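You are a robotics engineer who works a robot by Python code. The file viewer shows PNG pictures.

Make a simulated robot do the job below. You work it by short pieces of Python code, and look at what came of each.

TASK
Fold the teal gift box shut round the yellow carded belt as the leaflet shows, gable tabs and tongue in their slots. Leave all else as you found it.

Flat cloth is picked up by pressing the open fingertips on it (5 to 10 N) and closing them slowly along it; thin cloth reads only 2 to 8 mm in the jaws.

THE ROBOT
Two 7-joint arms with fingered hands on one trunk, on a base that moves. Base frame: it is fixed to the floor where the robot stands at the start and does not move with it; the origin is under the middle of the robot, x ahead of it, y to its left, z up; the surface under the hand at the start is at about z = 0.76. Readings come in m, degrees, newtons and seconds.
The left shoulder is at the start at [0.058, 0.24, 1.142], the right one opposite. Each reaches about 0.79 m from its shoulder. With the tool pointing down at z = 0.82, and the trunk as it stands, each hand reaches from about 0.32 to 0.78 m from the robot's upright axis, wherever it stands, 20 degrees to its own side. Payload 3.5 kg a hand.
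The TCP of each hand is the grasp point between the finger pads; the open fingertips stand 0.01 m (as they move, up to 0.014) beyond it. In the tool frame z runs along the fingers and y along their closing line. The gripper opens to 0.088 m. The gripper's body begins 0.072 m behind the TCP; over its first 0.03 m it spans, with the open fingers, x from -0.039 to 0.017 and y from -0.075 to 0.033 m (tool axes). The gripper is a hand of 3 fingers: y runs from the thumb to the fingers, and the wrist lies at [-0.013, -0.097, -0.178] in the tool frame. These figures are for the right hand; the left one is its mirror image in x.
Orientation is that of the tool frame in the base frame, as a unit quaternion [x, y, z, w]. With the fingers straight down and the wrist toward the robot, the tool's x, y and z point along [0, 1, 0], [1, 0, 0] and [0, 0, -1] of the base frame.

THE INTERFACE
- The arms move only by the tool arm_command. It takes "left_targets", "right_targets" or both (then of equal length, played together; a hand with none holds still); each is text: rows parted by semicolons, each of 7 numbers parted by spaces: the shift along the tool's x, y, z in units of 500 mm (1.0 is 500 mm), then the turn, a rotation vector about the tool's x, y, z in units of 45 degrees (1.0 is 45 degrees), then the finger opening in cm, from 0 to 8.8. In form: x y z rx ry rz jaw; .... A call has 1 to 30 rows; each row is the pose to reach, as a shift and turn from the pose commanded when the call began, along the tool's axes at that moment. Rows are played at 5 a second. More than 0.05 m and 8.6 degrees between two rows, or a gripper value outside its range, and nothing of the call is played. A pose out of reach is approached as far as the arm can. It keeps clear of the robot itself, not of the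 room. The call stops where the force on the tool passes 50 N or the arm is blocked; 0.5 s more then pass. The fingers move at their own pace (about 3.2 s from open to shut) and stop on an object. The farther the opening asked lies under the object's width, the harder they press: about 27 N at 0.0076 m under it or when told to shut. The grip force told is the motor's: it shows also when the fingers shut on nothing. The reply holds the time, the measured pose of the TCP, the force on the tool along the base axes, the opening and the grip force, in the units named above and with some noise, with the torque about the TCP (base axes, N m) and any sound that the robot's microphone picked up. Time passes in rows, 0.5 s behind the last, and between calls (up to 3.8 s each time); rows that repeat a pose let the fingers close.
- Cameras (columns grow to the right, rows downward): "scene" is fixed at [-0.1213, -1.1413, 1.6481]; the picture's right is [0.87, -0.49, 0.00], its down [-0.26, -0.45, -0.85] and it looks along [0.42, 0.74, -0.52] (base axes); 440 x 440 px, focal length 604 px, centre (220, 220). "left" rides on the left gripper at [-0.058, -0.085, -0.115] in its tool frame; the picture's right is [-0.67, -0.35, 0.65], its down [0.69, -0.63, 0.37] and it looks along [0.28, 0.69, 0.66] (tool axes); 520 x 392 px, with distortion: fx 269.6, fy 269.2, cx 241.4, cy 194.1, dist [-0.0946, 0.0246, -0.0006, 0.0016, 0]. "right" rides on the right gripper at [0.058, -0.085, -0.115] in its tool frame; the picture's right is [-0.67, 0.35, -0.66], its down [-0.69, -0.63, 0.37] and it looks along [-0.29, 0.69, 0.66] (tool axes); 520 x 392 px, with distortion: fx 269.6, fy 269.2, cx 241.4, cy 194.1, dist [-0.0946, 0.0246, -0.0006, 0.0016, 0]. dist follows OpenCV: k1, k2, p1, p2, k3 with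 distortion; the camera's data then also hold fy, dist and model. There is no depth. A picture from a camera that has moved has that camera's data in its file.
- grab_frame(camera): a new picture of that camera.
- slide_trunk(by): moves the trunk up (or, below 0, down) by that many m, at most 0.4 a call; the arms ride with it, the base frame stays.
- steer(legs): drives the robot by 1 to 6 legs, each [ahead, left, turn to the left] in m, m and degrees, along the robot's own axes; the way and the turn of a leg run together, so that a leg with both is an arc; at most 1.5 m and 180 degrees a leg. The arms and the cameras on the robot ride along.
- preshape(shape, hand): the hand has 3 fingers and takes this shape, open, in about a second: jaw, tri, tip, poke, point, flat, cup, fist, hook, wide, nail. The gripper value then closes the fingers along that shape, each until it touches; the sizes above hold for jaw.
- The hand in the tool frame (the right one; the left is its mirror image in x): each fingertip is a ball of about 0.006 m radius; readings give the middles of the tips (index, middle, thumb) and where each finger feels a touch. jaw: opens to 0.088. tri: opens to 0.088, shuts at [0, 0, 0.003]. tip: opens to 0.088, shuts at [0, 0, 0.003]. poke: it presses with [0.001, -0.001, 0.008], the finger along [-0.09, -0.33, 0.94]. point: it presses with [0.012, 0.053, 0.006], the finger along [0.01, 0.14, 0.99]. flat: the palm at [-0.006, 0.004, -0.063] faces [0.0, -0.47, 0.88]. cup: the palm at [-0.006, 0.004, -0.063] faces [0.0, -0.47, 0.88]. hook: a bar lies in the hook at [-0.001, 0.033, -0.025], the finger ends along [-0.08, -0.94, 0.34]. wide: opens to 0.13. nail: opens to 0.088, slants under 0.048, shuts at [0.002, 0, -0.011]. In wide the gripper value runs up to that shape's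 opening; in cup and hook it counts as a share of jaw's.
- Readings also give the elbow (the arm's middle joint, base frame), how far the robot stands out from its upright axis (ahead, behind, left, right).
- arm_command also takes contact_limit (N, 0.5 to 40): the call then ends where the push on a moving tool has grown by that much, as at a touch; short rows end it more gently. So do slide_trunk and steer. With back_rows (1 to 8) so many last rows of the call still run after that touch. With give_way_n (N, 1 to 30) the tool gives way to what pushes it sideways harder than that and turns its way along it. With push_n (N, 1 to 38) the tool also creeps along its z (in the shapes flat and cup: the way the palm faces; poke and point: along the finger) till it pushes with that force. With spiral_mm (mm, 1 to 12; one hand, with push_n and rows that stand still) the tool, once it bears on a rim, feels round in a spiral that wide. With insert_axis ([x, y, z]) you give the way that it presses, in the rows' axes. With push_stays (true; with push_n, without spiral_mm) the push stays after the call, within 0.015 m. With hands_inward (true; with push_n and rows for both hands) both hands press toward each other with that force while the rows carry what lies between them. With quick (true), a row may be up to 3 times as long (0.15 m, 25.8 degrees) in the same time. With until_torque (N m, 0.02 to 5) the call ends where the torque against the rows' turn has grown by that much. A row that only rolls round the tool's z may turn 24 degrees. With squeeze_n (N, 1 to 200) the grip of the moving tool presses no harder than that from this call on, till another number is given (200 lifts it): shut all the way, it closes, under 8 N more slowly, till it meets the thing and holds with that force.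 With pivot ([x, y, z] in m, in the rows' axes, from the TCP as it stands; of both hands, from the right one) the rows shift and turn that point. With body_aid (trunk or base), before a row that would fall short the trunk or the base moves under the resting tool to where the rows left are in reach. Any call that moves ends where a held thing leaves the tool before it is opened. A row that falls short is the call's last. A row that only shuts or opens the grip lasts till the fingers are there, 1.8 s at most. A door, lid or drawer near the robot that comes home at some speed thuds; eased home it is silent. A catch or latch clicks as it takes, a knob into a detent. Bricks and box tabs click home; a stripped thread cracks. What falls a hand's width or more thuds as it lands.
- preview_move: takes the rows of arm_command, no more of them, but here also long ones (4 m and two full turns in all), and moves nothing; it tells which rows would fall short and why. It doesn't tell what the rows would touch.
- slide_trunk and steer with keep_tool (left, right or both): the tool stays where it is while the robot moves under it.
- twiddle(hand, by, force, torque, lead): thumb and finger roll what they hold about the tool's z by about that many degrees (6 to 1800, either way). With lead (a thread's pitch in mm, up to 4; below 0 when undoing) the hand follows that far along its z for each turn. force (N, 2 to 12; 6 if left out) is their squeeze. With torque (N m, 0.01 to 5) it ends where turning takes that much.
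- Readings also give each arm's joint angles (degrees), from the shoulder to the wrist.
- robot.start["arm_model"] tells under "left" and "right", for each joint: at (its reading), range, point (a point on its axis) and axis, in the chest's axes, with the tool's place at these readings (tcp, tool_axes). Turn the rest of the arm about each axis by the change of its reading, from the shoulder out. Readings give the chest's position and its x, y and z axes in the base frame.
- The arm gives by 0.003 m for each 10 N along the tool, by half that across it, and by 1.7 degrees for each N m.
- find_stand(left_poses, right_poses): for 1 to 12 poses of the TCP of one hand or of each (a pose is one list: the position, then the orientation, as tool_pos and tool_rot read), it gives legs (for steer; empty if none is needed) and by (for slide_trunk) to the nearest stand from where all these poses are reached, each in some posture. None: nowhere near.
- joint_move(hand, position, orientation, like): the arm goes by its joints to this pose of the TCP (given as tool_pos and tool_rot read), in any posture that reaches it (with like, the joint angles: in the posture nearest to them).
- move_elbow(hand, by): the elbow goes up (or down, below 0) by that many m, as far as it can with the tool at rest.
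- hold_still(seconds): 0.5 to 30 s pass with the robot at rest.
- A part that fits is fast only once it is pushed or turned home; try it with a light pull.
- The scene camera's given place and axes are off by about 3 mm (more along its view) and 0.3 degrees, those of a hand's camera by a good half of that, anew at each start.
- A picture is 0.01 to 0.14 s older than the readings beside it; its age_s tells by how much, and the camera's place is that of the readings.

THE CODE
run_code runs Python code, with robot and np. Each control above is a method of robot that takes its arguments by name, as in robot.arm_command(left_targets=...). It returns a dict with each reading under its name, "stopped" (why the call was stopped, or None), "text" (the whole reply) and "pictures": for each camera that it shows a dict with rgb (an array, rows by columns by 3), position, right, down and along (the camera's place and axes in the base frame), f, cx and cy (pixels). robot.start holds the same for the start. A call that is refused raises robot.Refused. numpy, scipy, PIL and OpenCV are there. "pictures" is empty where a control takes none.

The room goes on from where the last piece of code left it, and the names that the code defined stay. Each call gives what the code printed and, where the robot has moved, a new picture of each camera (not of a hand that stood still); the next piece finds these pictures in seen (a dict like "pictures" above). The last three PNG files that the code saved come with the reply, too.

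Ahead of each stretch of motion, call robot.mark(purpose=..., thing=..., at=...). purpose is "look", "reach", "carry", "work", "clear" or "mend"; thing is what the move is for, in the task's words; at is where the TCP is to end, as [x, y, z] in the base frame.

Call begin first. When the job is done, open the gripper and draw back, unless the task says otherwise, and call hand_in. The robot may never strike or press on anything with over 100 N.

Request:
begin()

```text
The code runs in /workdir/runs/start0.
clock: 0.0
left_tool_pos: [0.3894, 0.2582, 0.9177]
left_tool_rot: [0.707, 0.707, -0.001, -0.001]
left_wrist_force: [-0.8, 0.0, -0.5]
left_moment: [0.01, 0.03, 0.01]
left_gripper_width: 0.0879
left_gripper_force: 0.0
left_shape: jaw
left_fingertips: [[-0.0053, 0.0485, 0.0017], [0.0096, 0.0504, 0.0031], [-0.0007, -0.0502, 0.0015]]
left_joint angles: [16.4, 26.2, 2.9, 143.7, 81.0, -145.3, 81.4]
left_elbow: [0.129, 0.3707, 0.8747]
right_tool_pos: [0.4637, -0.0533, 0.9822]
right_tool_rot: [0.708, 0.706, 0.0, 0.0]
right_wrist_force: [0.2, -0.1, 1.0]
right_moment: [0.01, -0.02, -0.05]
right_gripper_width: 0.0877
right_gripper_force: 0.0
right_shape: jaw
right_fingertips: [[0.0047, 0.0494, 0.0015], [-0.0094, 0.0501, 0.0028], [-0.0002, -0.0501, 0.0005]]
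right_joint angles: [121.5, 48.1, -106.4, 122.3, -137.4, 77.2, -92.9]
right_elbow: [0.331, -0.3147, 1.3008]
trunk travel left (down, up): [-0.223, 0.231]
robot x, y, heading: [0.0017, 0.0011, -0.2]
stands out: [0.528, 0.23, 0.436, 0.384]
chest position: [0.0163, 0.0016, 1.1468]
chest axes: [[0.9895, -0.0001, -0.1444], [0.0, 1.0, -0.0006], [0.1444, 0.0005, 0.9895]]
at 0 s; pictures: scene, right, left
```

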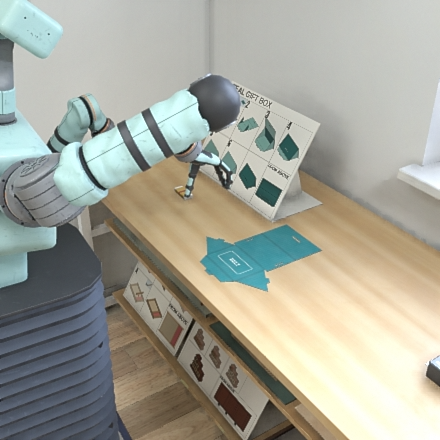

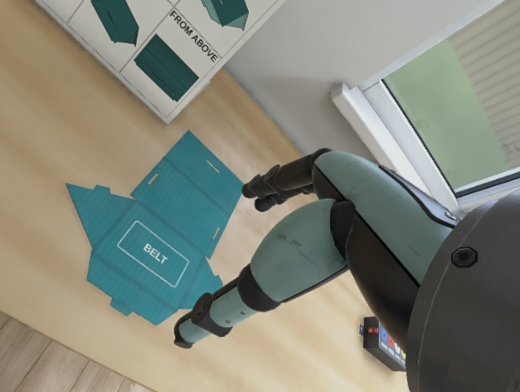

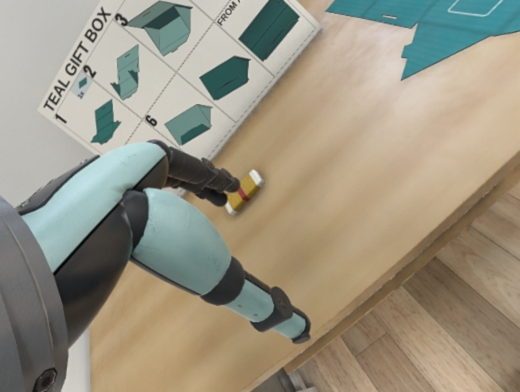

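```python
from PIL import Image
import cv2, os
print(robot.start.keys())
P=robot.start['pictures']
for k,v in P.items():
    print(k,{a:b for a,b in v.items() if a!='rgb'})
    Image.fromarray(v['rgb']).resize((v['rgb'].shape[1]*3,v['rgb'].shape[0]*3),Image.LANCZOS).save(f'{k}0.png')
print(robot.start['arm_model'])
print(os.getcwd())
```

```text
dict_keys(['stopped', 'text', 'clock', 'left_tool_pos', 'left_tool_rot', 'left_wrist_force', 'left_moment', 'left_gripper_width', 'left_gripper_force', 'left_shape', 'left_fingertips', 'left_joint angles', 'left_elbow', 'right_tool_pos', 'right_tool_rot', 'right_wrist_force', 'right_moment', 'right_gripper_width', 'right_gripper_force', 'right_shape', 'right_fingertips', 'right_joint angles', 'right_elbow', 'trunk travel left (down, up)', 'robot x, y, heading', 'stands out', 'chest position', 'chest axes', 'pictures', 'arm_model'])
scene {'position': array([-0.1213, -1.1413,  1.6481]), 'right': array([ 0.8695, -0.4939,  0.    ]), 'down': array([-0.2562, -0.451 , -0.8549]), 'along': array([ 0.4222,  0.7434, -0.5187]), 'f': 604.4, 'cx': 220.0, 'cy': 220.0, 'age_s': 0.022}
right {'position': array([0.379 , 0.0046, 1.0965]), 'right': array([ 0.3493, -0.6702,  0.6548]), 'down': array([-0.6301, -0.6853, -0.3653]), 'along': array([ 0.6936, -0.285 , -0.6617]), 'f': 269.6, 'cx': 241.4, 'cy': 194.1, 'fy': 269.2, 'dist': array([-0.0946,  0.0246, -0.0006,  0.0016,  0.    ]), 'model': 'radial', 'age_s': 0.049}
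left {'position': array([0.3047, 0.2   , 1.0306]), 'right': array([-0.3503, -0.671 , -0.6536]), 'down': array([-0.6308,  0.6848, -0.365 ]), 'along': array([ 0.6924,  0.2844, -0.663 ]), 'f': 269.6, 'cx': 241.4, 'cy': 194.1, 'fy': 269.2, 'dist': array([-0.0946,  0.0246, -0.0006,  0.0016,  0.    ]), 'model': 'radial', 'age_s': 0.036}
{'left': {'at': [16.35, 26.24, 2.89, 143.67, 81.0, -145.33, 81.42], 'range': [[-66.0, 170.0], [-23.0, 147.0], [-147.0, 147.0], [2.0, 144.0], [-164.0, 164.0], [-164.0, 164.0], [-172.0, 172.0]], 'point': [[0.0367, 0.1724, 0.001], [0.0423, 0.2395, 0.0018], [0.0677, 0.2785, -0.0757], [0.1543, 0.3682, -0.2481], [0.2125, 0.3409, -0.1768], [0.2786, 0.269, -0.0087], [0.3177, 0.2691, -0.0474]], 'axis': [[0.0009, -0.9552, -0.296], [0.9588, -0.0833, 0.2715], [-0.2803, -0.4308, 0.8578], [0.0938, -0.9017, -0.4222], [-0.3402, 0.3695, -0.8647], [-0.9577, -0.1295, -0.257], [-0.7109, -0.0006, 0.7033]], 'slides': [False, False, False, False, False, False, False], 'tcp': [0.4002, 0.2565, -0.1707], 'tool_axes': [[-0.0005, 1.0, 0.0003], [0.9895, 0.0004, 0.1445], [0.1445, 0.0004, -0.9895]]}, 'right': {'at': [121.53, 48.06, -106.42, 122.25, -137.42, 77.17, -92.85], 'range': [[-66.0, 170.0], [-23.0, 147.0], [-147.0, 147.0], [2.0, 144.0], [-164.0, 164.0], [-164.0, 164.0], [-172.0, 172.0]], 'point': [[0.0368, -0.1736, 0.0008], [0.0537, -0.2321, 0.0298], [0.1196, -0.2644, 0.0824], [0.2899, -0.317, 0.1986], [0.3248, -0.2348, 0.1635], [0.3424, -0.0676, 0.066], [0.3815, -0.0676, 0.0273]], 'axis': [[-0.0007, -0.9555, 0.295], [0.5252, -0.2514, -0.813], [0.73, -0.3578, 0.5823], [-0.3802, 0.4954, 0.7811], [0.0907, 0.8604, -0.5015], [-0.2515, 0.0443, -0.9669], [0.7117, -0.0002, -0.7025]], 'slides': [False, False, False, False, False, False, False], 'tcp': [0.4642, -0.0549, -0.0958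], 'tool_axes': [[0.0012, 1.0, 0.0009], [0.9893, -0.0013, 0.1457], [0.1457, 0.0007, -0.9893]]}}
/workdir/runs/start0
at 0 s; pictures: scene0.png, right0.png, left0.png
```

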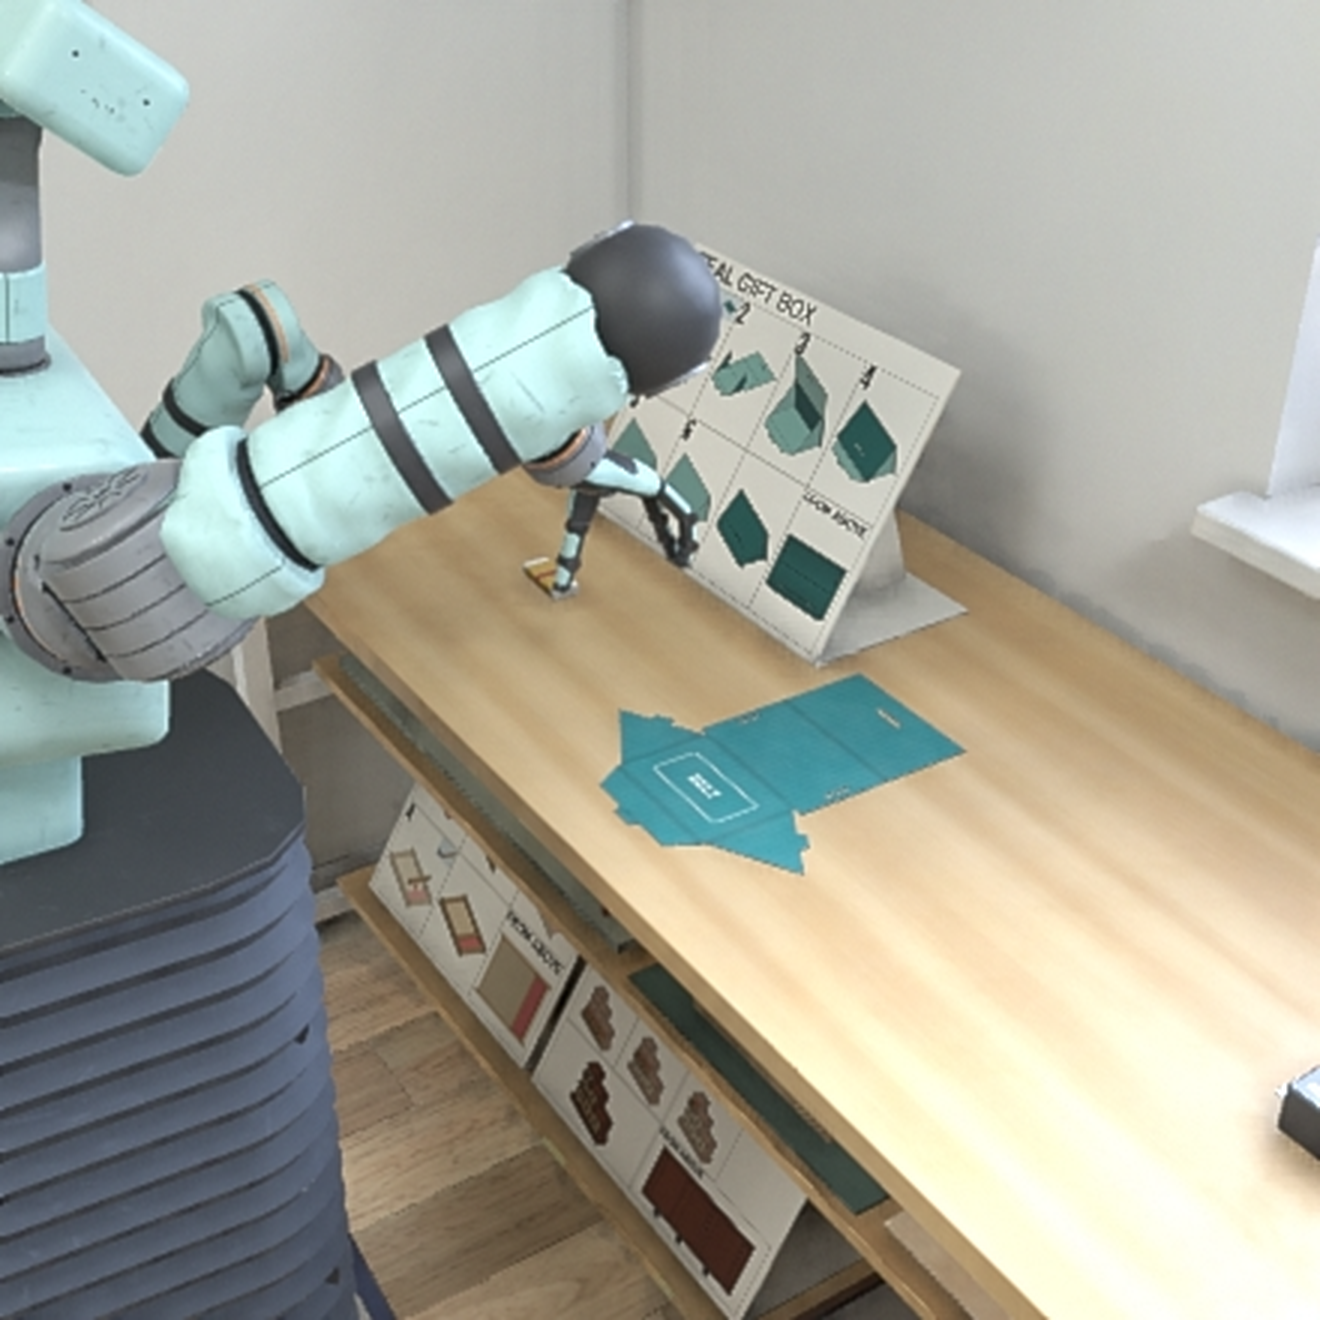

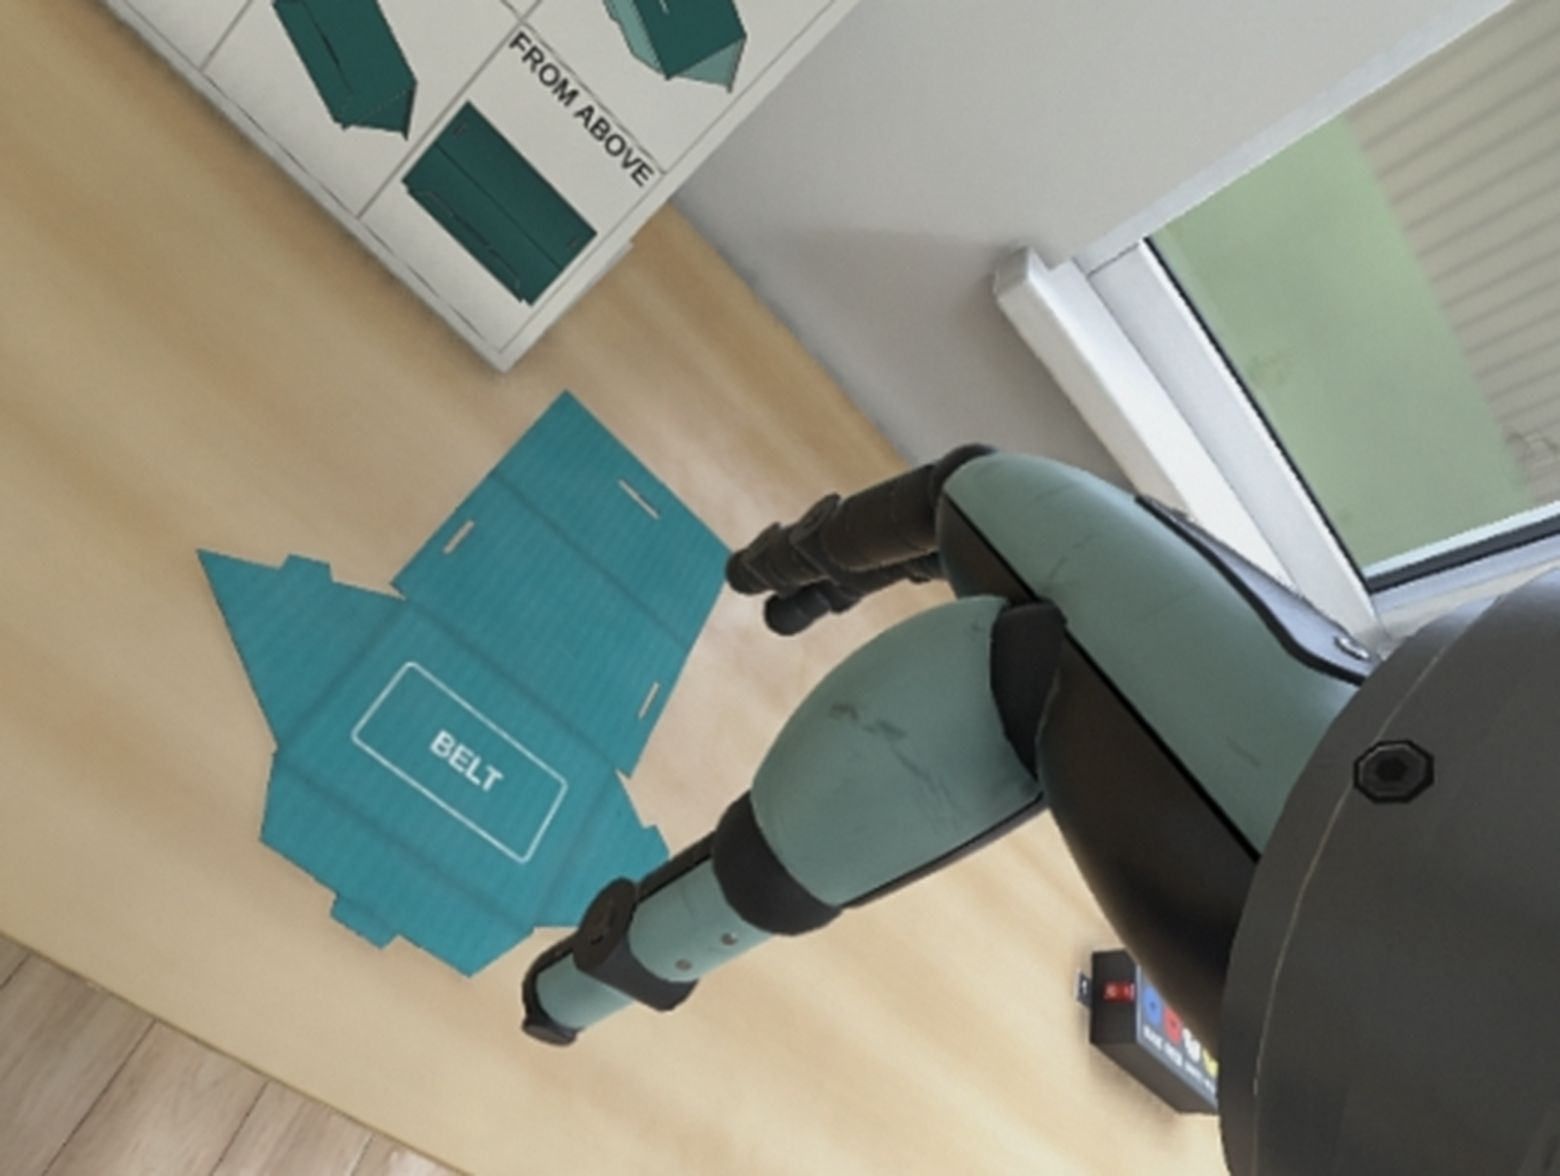

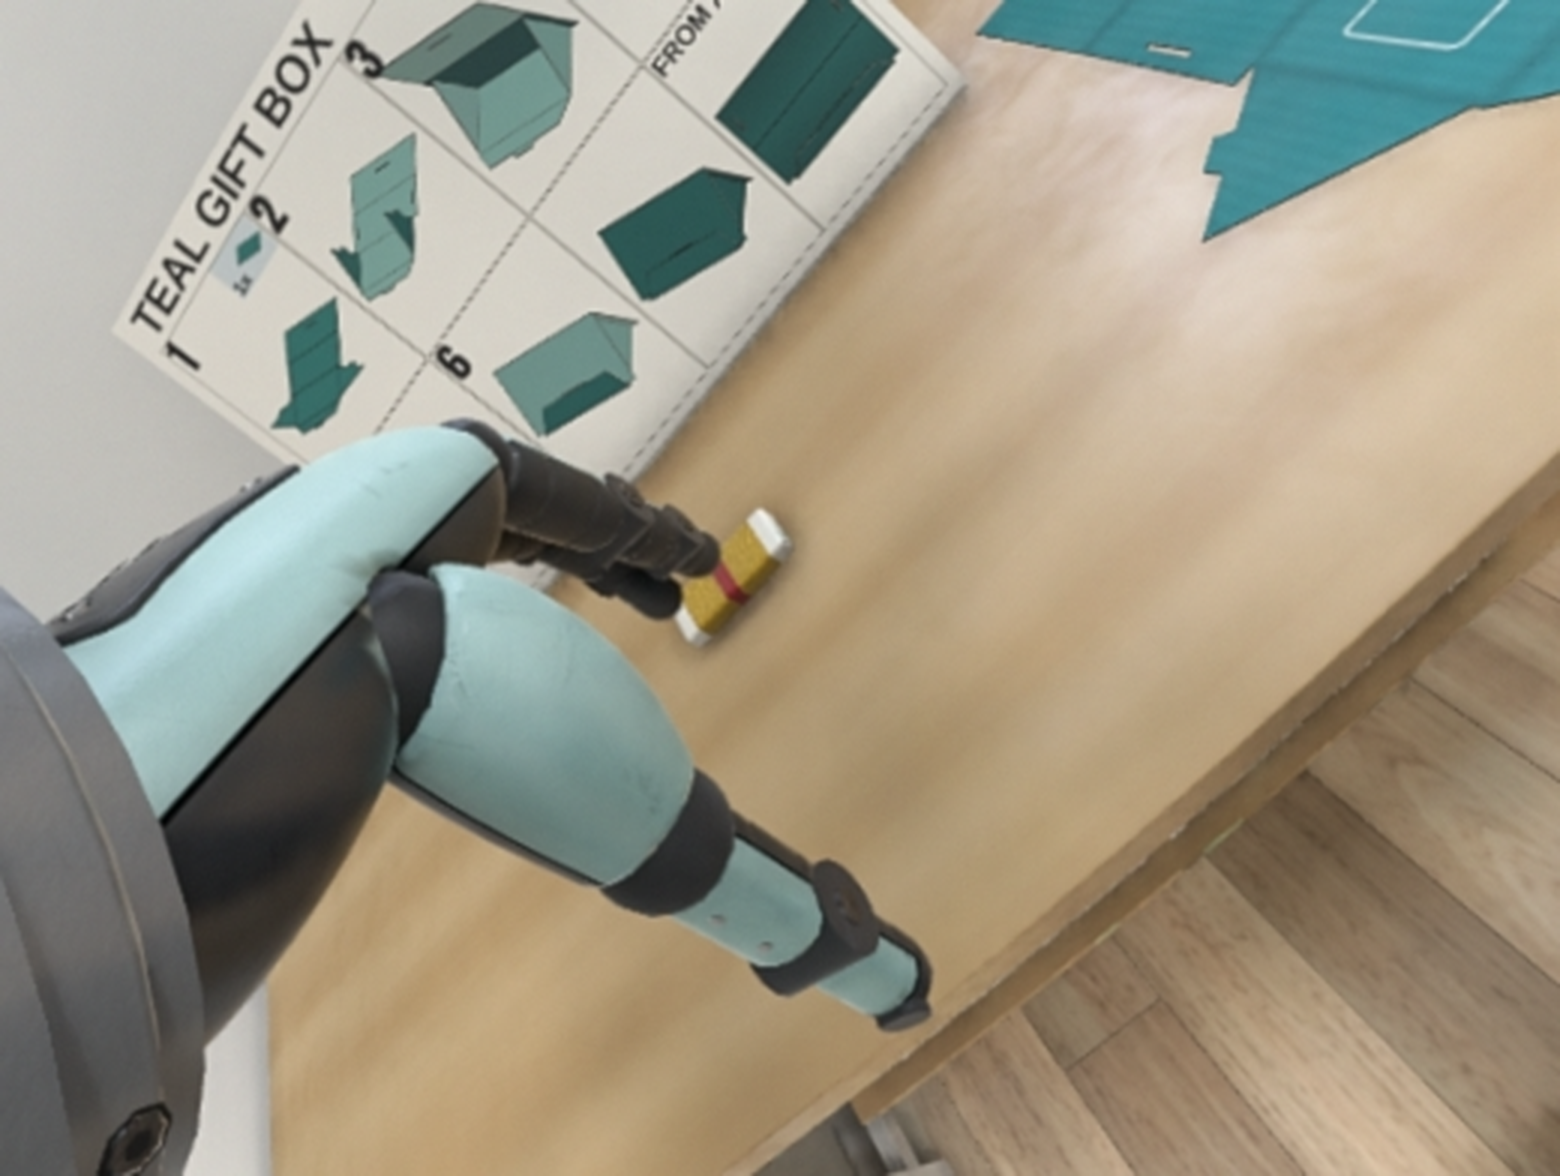

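```python
from scipy.spatial.transform import Rotation as Rot
import time
def proj(c,X):
    X=np.asarray(X,float); d=X-c['position']
    x=d@c['right']; y=d@c['down']; z=d@c['along']
    x=x/z;y=y/z
    if 'dist' in c:
        k1,k2,p1,p2,k3=c['dist']; r2=x*x+y*y
        s=1+k1*r2+k2*r2*r2+k3*r2**3
        x,y=x*s+2*p1*x*y+p2*(r2+2*x*x), y*s+p1*(r2+2*y*y)+2*p2*x*y
    return np.stack([c['f']*x+c['cx'],c.get('fy',c['f'])*y+c['cy']],-1)
def ray(c,u,v):
    K=np.array([[c['f'],0,c['cx']],[0,c.get('fy',c['f']),c['cy']],[0,0,1]])
    if 'dist' in c:
        p=cv2.undistortPointsIter(np.array([[[u,v]]],float),K,np.array(c['dist']),None,None,(3,100,1e-9))[0,0]
    else: p=[(u-c['cx'])/c['f'],(v-c['cy'])/c['f']]
    d=p[0]*c['right']+p[1]*c['down']+c['along']
    return d/np.linalg.norm(d)
def onz(c,u,v,z):
    d=ray(c,u,v); return c['position']+d*(z-c['position'][2])/d[2]
def tri(obs):
    A=np.zeros((3,3));b=np.zeros(3)
    for c,u,v in obs:
        d=ray(c,u,v);M=np.eye(3)-np.outer(d,d);A+=M;b+=M@c['position']
    X=np.linalg.solve(A,b)
    return X,[np.round(proj(c,X)-[u,v],1) for c,u,v in obs]
def grab(cam,n=6):
    ims=[]
    for i in range(n):
        r=robot.grab_frame(camera=cam); c=r['pictures'][cam]; ims.append(c['rgb'].astype(np.float32))
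    c=dict(c); c['rgb']=np.mean(ims,0).round().astype(np.uint8); return c
def rect(c,O,U,V,w,h):
    jj,ii=np.meshgrid(np.arange(w),np.arange(h))
    X=np.asarray(O)+jj[...,None]*np.asarray(U)+ii[...,None]*np.asarray(V)
    p=proj(c,X).astype(np.float32)
    return cv2.remap(c['rgb'],p[...,0],p[...,1],cv2.INTER_CUBIC)
def crop(c,box,s,name=None):
    im=Image.fromarray(c['rgb']).crop(box); im=im.resize((im.width*s,im.height*s),Image.BICUBIC)
    if name: im.save(name)
    return im
t=time.time()
C0={k:grab(k,8) for k in ['scene','left','right']}
print(time.time()-t)
r=robot.grab_frame(camera='scene');print(r['text'])
crop(C0['scene'],(190,70,335,230),8,'a.png')
crop(C0['left'],(20,0,330,200),5,'b.png')
crop(C0['scene'],(190,210,335,300),9,'c.png')
```

```text
6.284163951873779
taken
at 0 s; pictures: a.png, b.png, c.png
```

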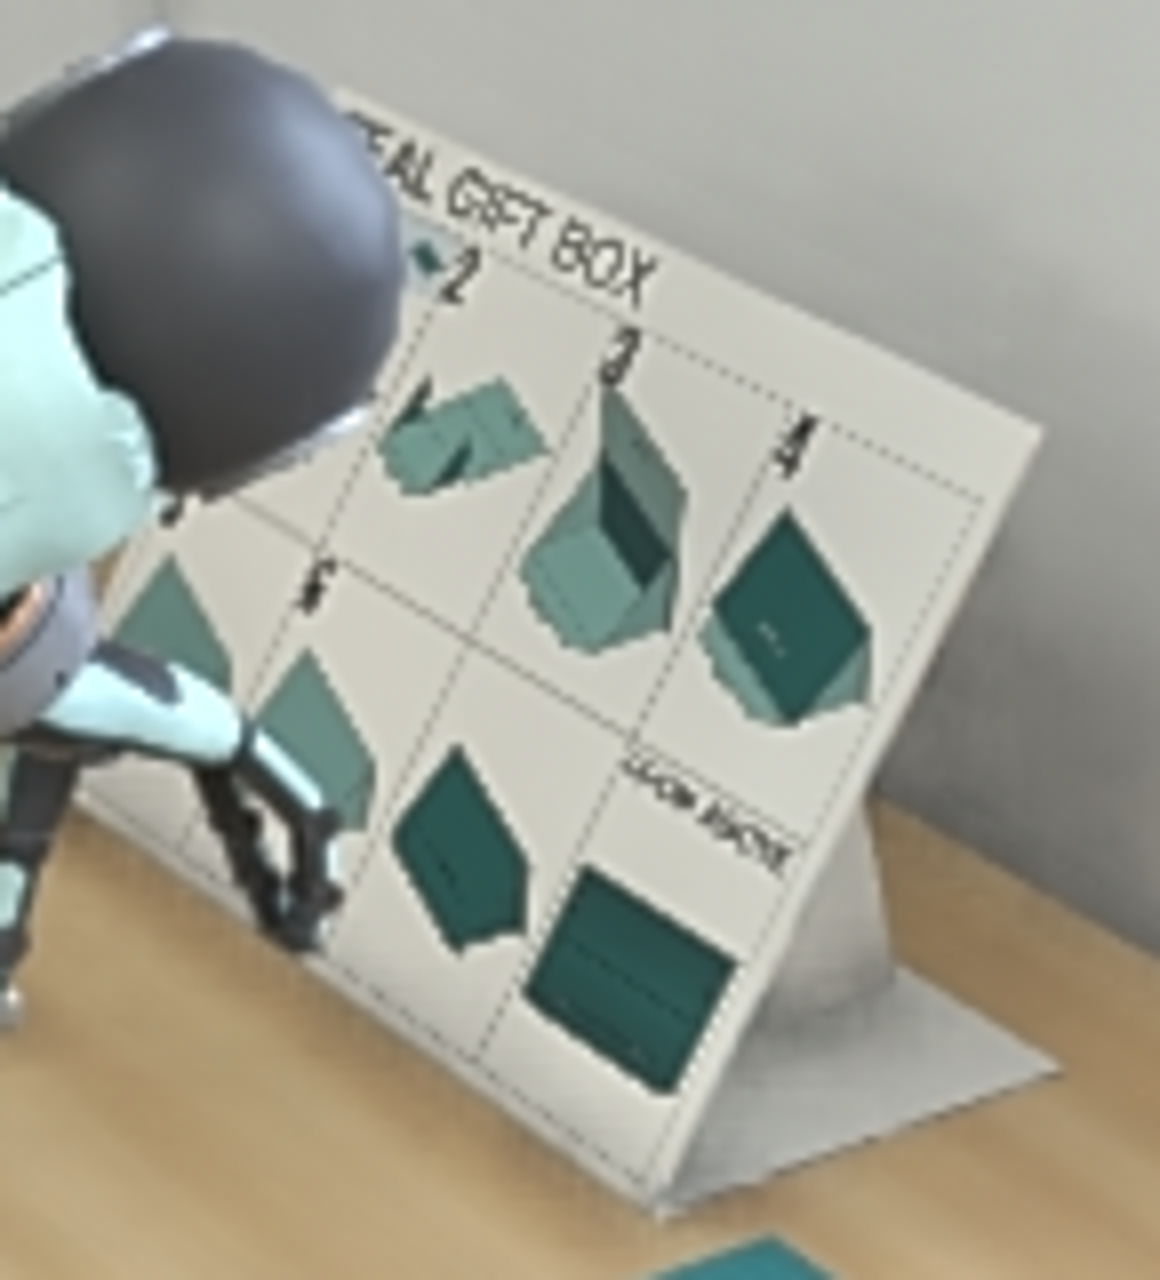

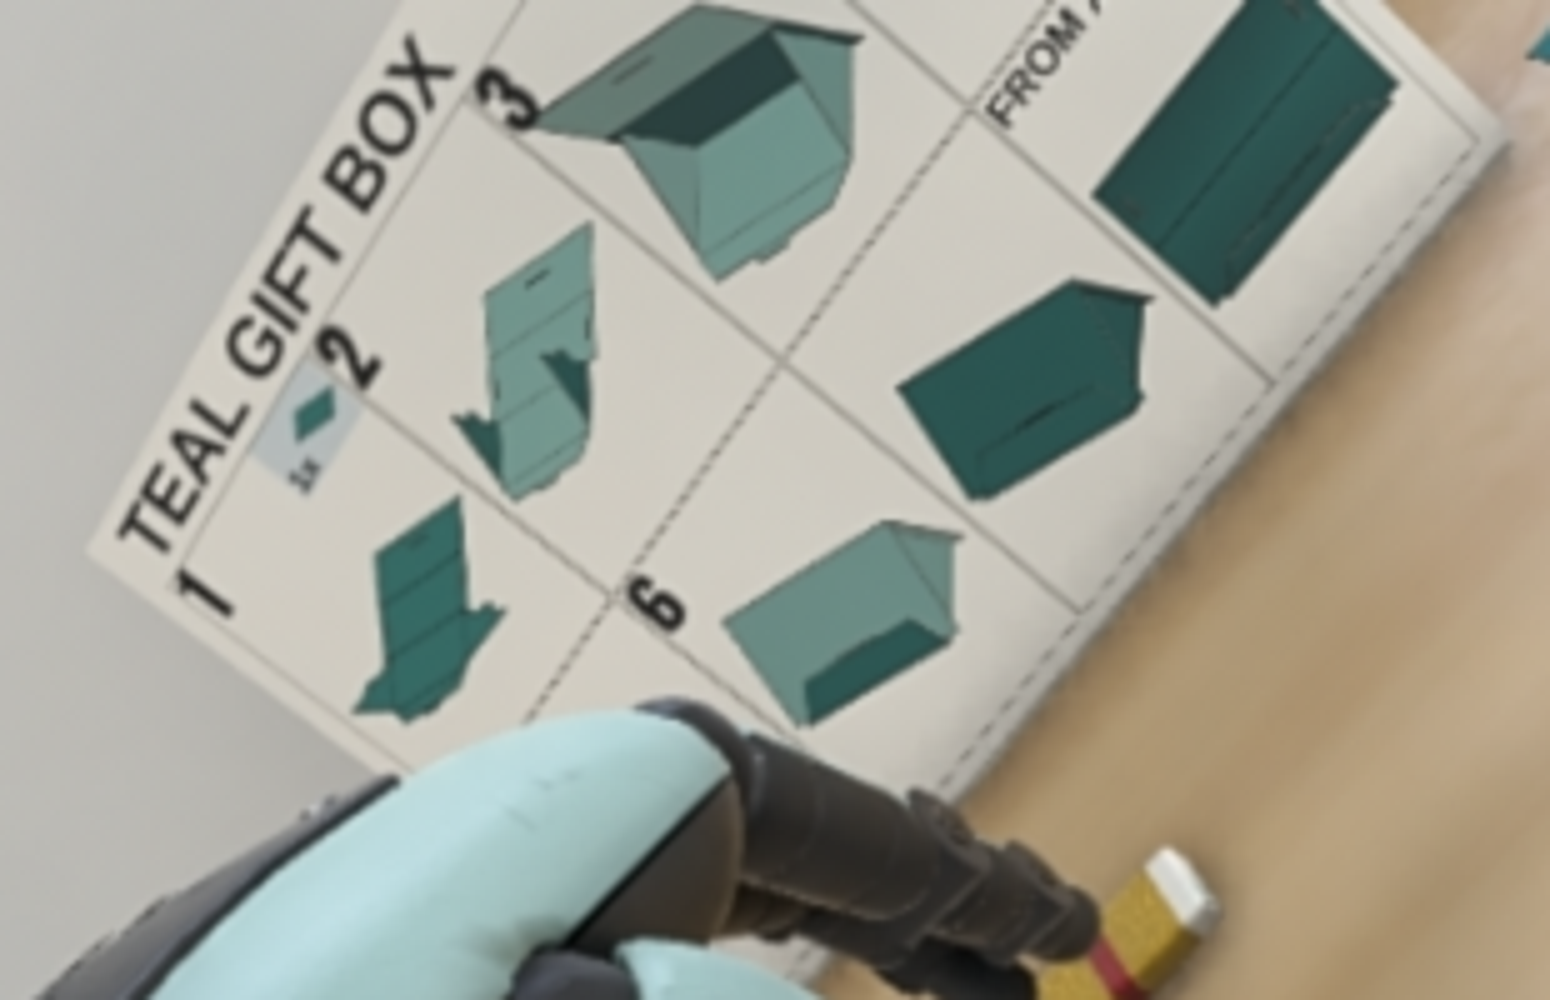

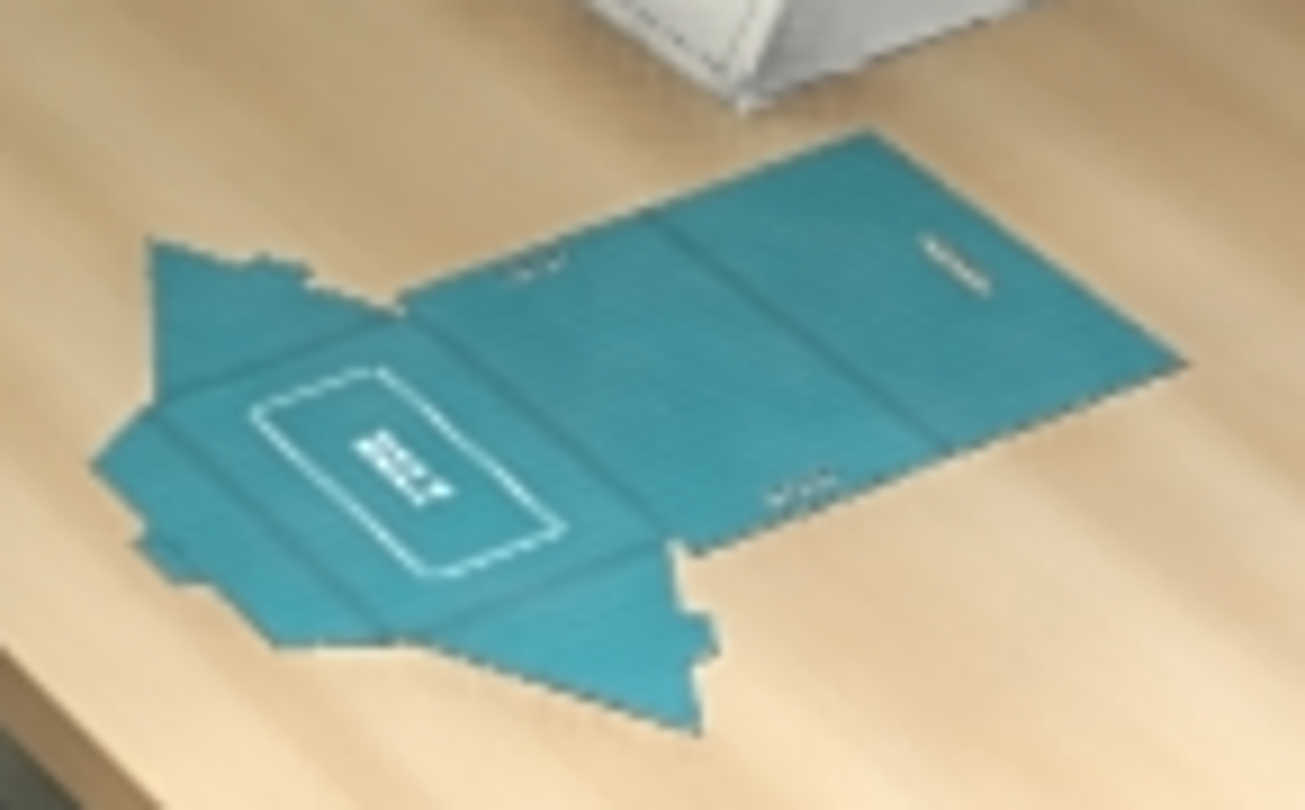

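```python
S,L,Rr=C0['scene'],C0['left'],C0['right']
def s9(x,y): return (S,190+x/9-.5,210+y/9-.5)
def r3(x,y): return (Rr,x/3-.5,y/3-.5)
def l3(x,y): return (L,x/3-.5,y/3-.5)
pts={'Lapex':[s9(147,235),r3(196,548),l3(1202,243)],
'farL':[s9(868,127),r3(567,389),l3(976,36)],
'backL':[s9(395,297),r3(391,584),l3(1235,86)],
'flapL':[s9(89,465),r3(260,839)],
'flapR':[s9(275,648),r3(470,977)],
'backR':[s9(697,556),r3(630,779)],
'leafBR':[s9(742,110),r3(503,372),l3(966,86)]}
for k,o in pts.items():
    X,e=tri(o);print(k,X.round(4),e, [onz(*q,0.76).round(4) for q in o])
# top view: up = +x, left=+y
def top(c,z,x1=0.72,y1=0.0,res=0.0003,w=1200,h=1200):
    return rect(c,[x1,y1,z],[0,-res,0],[-res,0,0],w,h)
Image.fromarray(top(Rr,0.76)).save('a.png')
Image.fromarray(top(S,0.76)).save('b.png')
```

```text
Lapex [0.5257 0.0709 0.7646] [array([0.8, 0.3]), array([-2.9, -2.3]), array([ 2.6, -1.4])] [array([0.5277, 0.0794, 0.76  ]), array([0.528 , 0.0677, 0.76  ]), array([0.5308, 0.0713, 0.76  ])]
farL [0.7483 0.0154 0.7644] [array([0.3, 0.3]), array([-1.1, -2. ]), array([ 1.7, -1.3])] [array([0.7528, 0.0232, 0.76  ]), array([0.7515, 0.0116, 0.76  ]), array([0.7569, 0.0153, 0.76  ])]
backL [0.5735 0.0071 0.7636] [array([0.5, 0.2]), array([-1.7, -2.1]), array([ 2.7, -1.4])] [array([0.5755, 0.0132, 0.76  ]), array([0.575 , 0.0036, 0.76  ]), array([0.5787, 0.0071, 0.76  ])]
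flapL [ 0.4547 -0.0252  0.7655] [array([ 0.7, -0.3]), array([-1.6,  1.1])] [array([ 0.4561, -0.0183,  0.76  ]), array([ 0.4579, -0.0263,  0.76  ])]
flapR [ 0.4591 -0.1233  0.7643] [array([ 0.7, -0.3]), array([-1.4,  1.2])] [array([ 0.4596, -0.1186,  0.76  ]), array([ 0.4622, -0.1258,  0.76  ])]
backR [ 0.5786 -0.1444  0.7643] [array([ 0. , -0.1]), array([-0.1,  0.1])] [array([ 0.5817, -0.1397,  0.76  ]), array([ 0.5814, -0.1464,  0.76  ])]
leafBR [0.7209 0.0451 0.7637] [array([0.2, 0.2]), array([-0.6, -1.8]), array([ 1.6, -0.5])] [array([0.7243, 0.051 , 0.76  ]), array([0.7227, 0.0427, 0.76  ]), array([0.7292, 0.0446, 0.76  ])]
at 0 s; pictures: a.png, b.png
```

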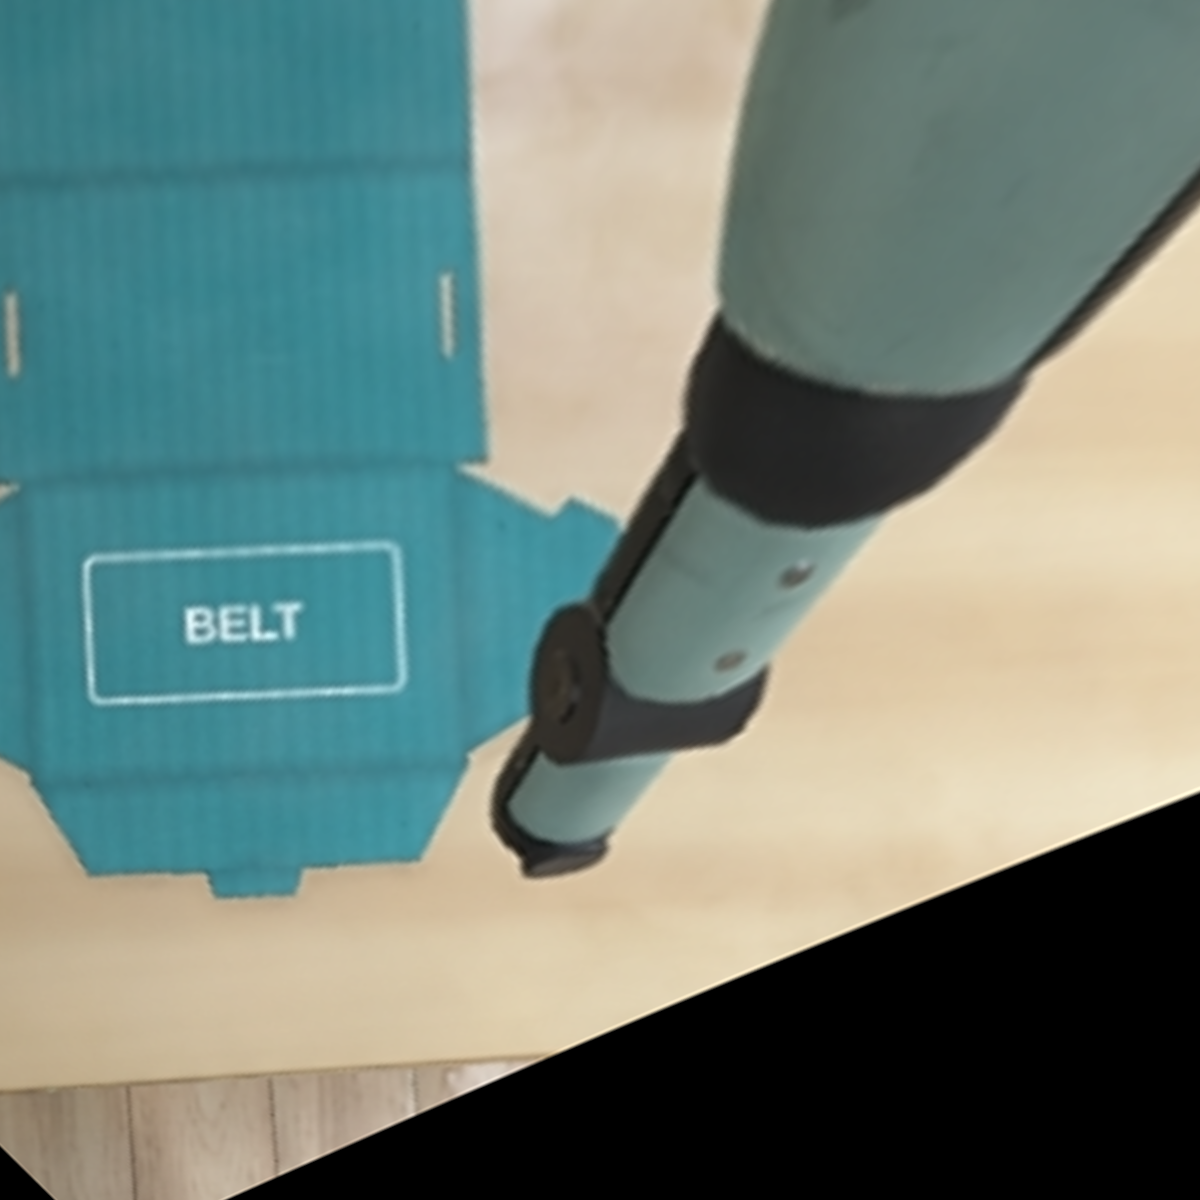

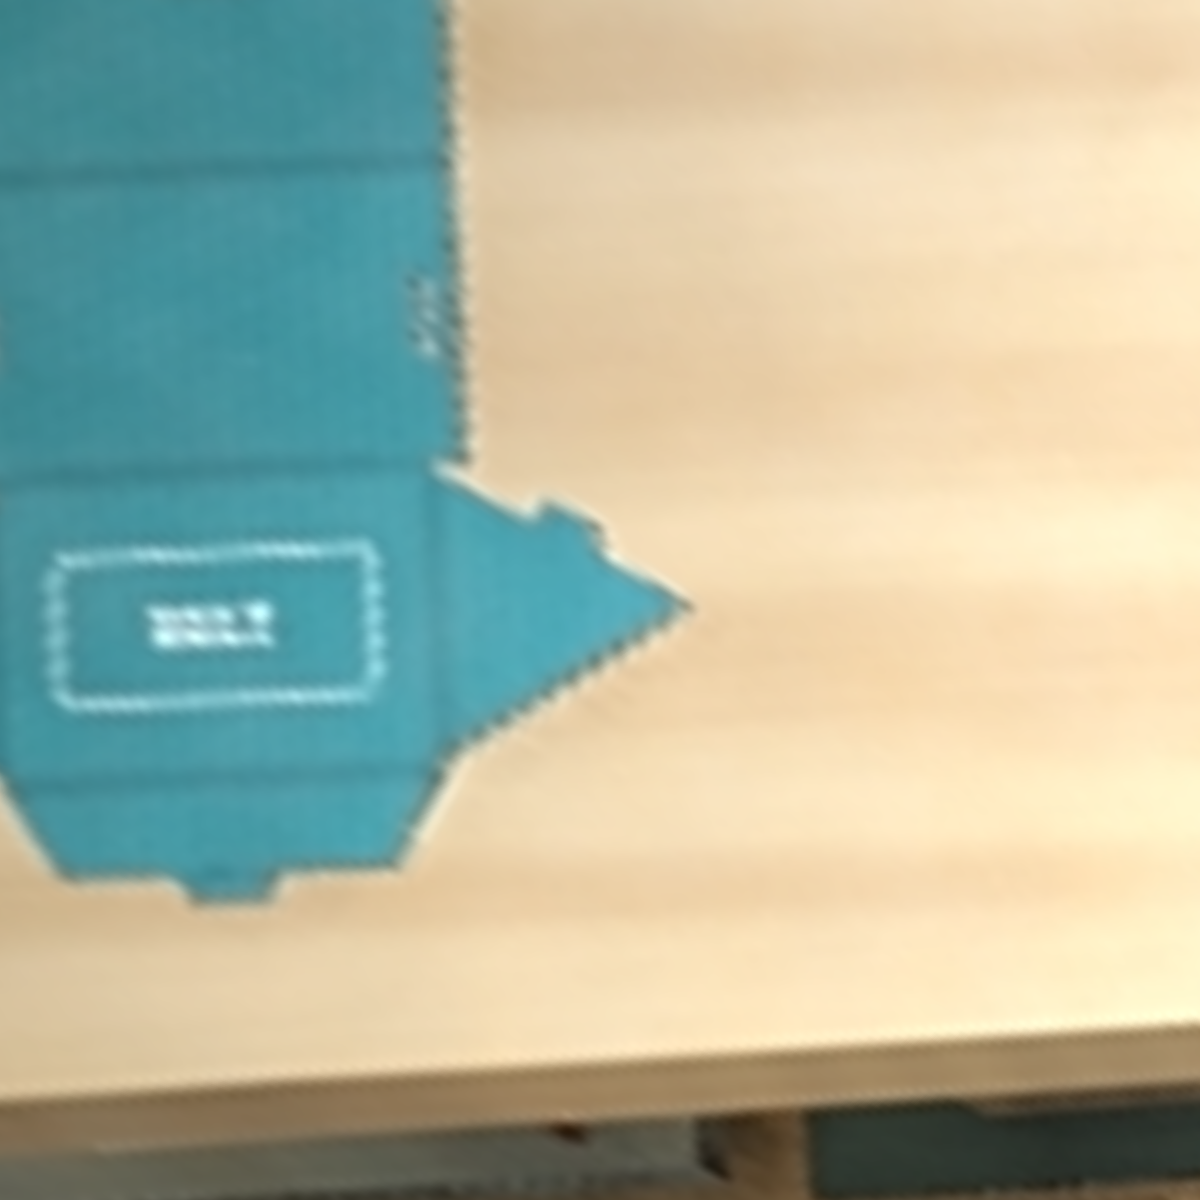

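```python
def sa(x,y): return (S,190+x/8-.5,70+y/8-.5)
def lb(x,y): return (L,20+x/5-.5,y/5-.5)
A,e=tri([sa(632,738),lb(972,107),r3(522,20)]);print(A,e)
B,e=tri([sa(475,645),lb(785,358)]);print(B,e)
C,e=tri([sa(322,555),lb(612,596)]);print(C,e)
D,e=tri([sa(475,1062),lb(1270,382),r3(358,216)]);print(D,e)
E,e=tri([sa(632,330),lb(462,100)]);print(E,e)
U=(A-C)/np.linalg.norm(A-C); V=(D-A)/np.linalg.norm(D-A);V=V-U*(V@U);V/=np.linalg.norm(V)
print(U,V)
O=A-U*0.36-V*0.15
res=0.00033
for n,c in zip('ab',[L,S]):
    Image.fromarray(rect(c,O,U*res,V*res,1500,900)).save(n+'.png')
Image.fromarray(top(Rr,0.764,x1=0.78,y1=0.09,res=0.00028,w=1200,h=1300)).save('c.png')
```

```text
[0.77700261 0.15624914 0.88692406] [array([0.2, 1. ]), array([ 1. , -0.9]), array([-0.7, -3.6])]
[0.77205207 0.2565143  0.8873315 ] [array([-0. ,  0.2]), array([-0.3, -0.1])]
[0.76414539 0.35627802 0.88800115] [array([-0.,  0.]), array([-0.1, -0. ])]
[0.71202293 0.15217932 0.77598273] [array([0.5, 0.2]), array([ 1.8, -0.7]), array([-1.5, -2.5])]
[0.84167583 0.26395171 0.99746792] [array([-0.1, -0.3]), array([0.6, 0.1])]
[ 0.0641435  -0.99792622 -0.00537353] [-0.50539647 -0.0278413  -0.86243798]
at 0 s; pictures: a.png, b.png, c.png
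```

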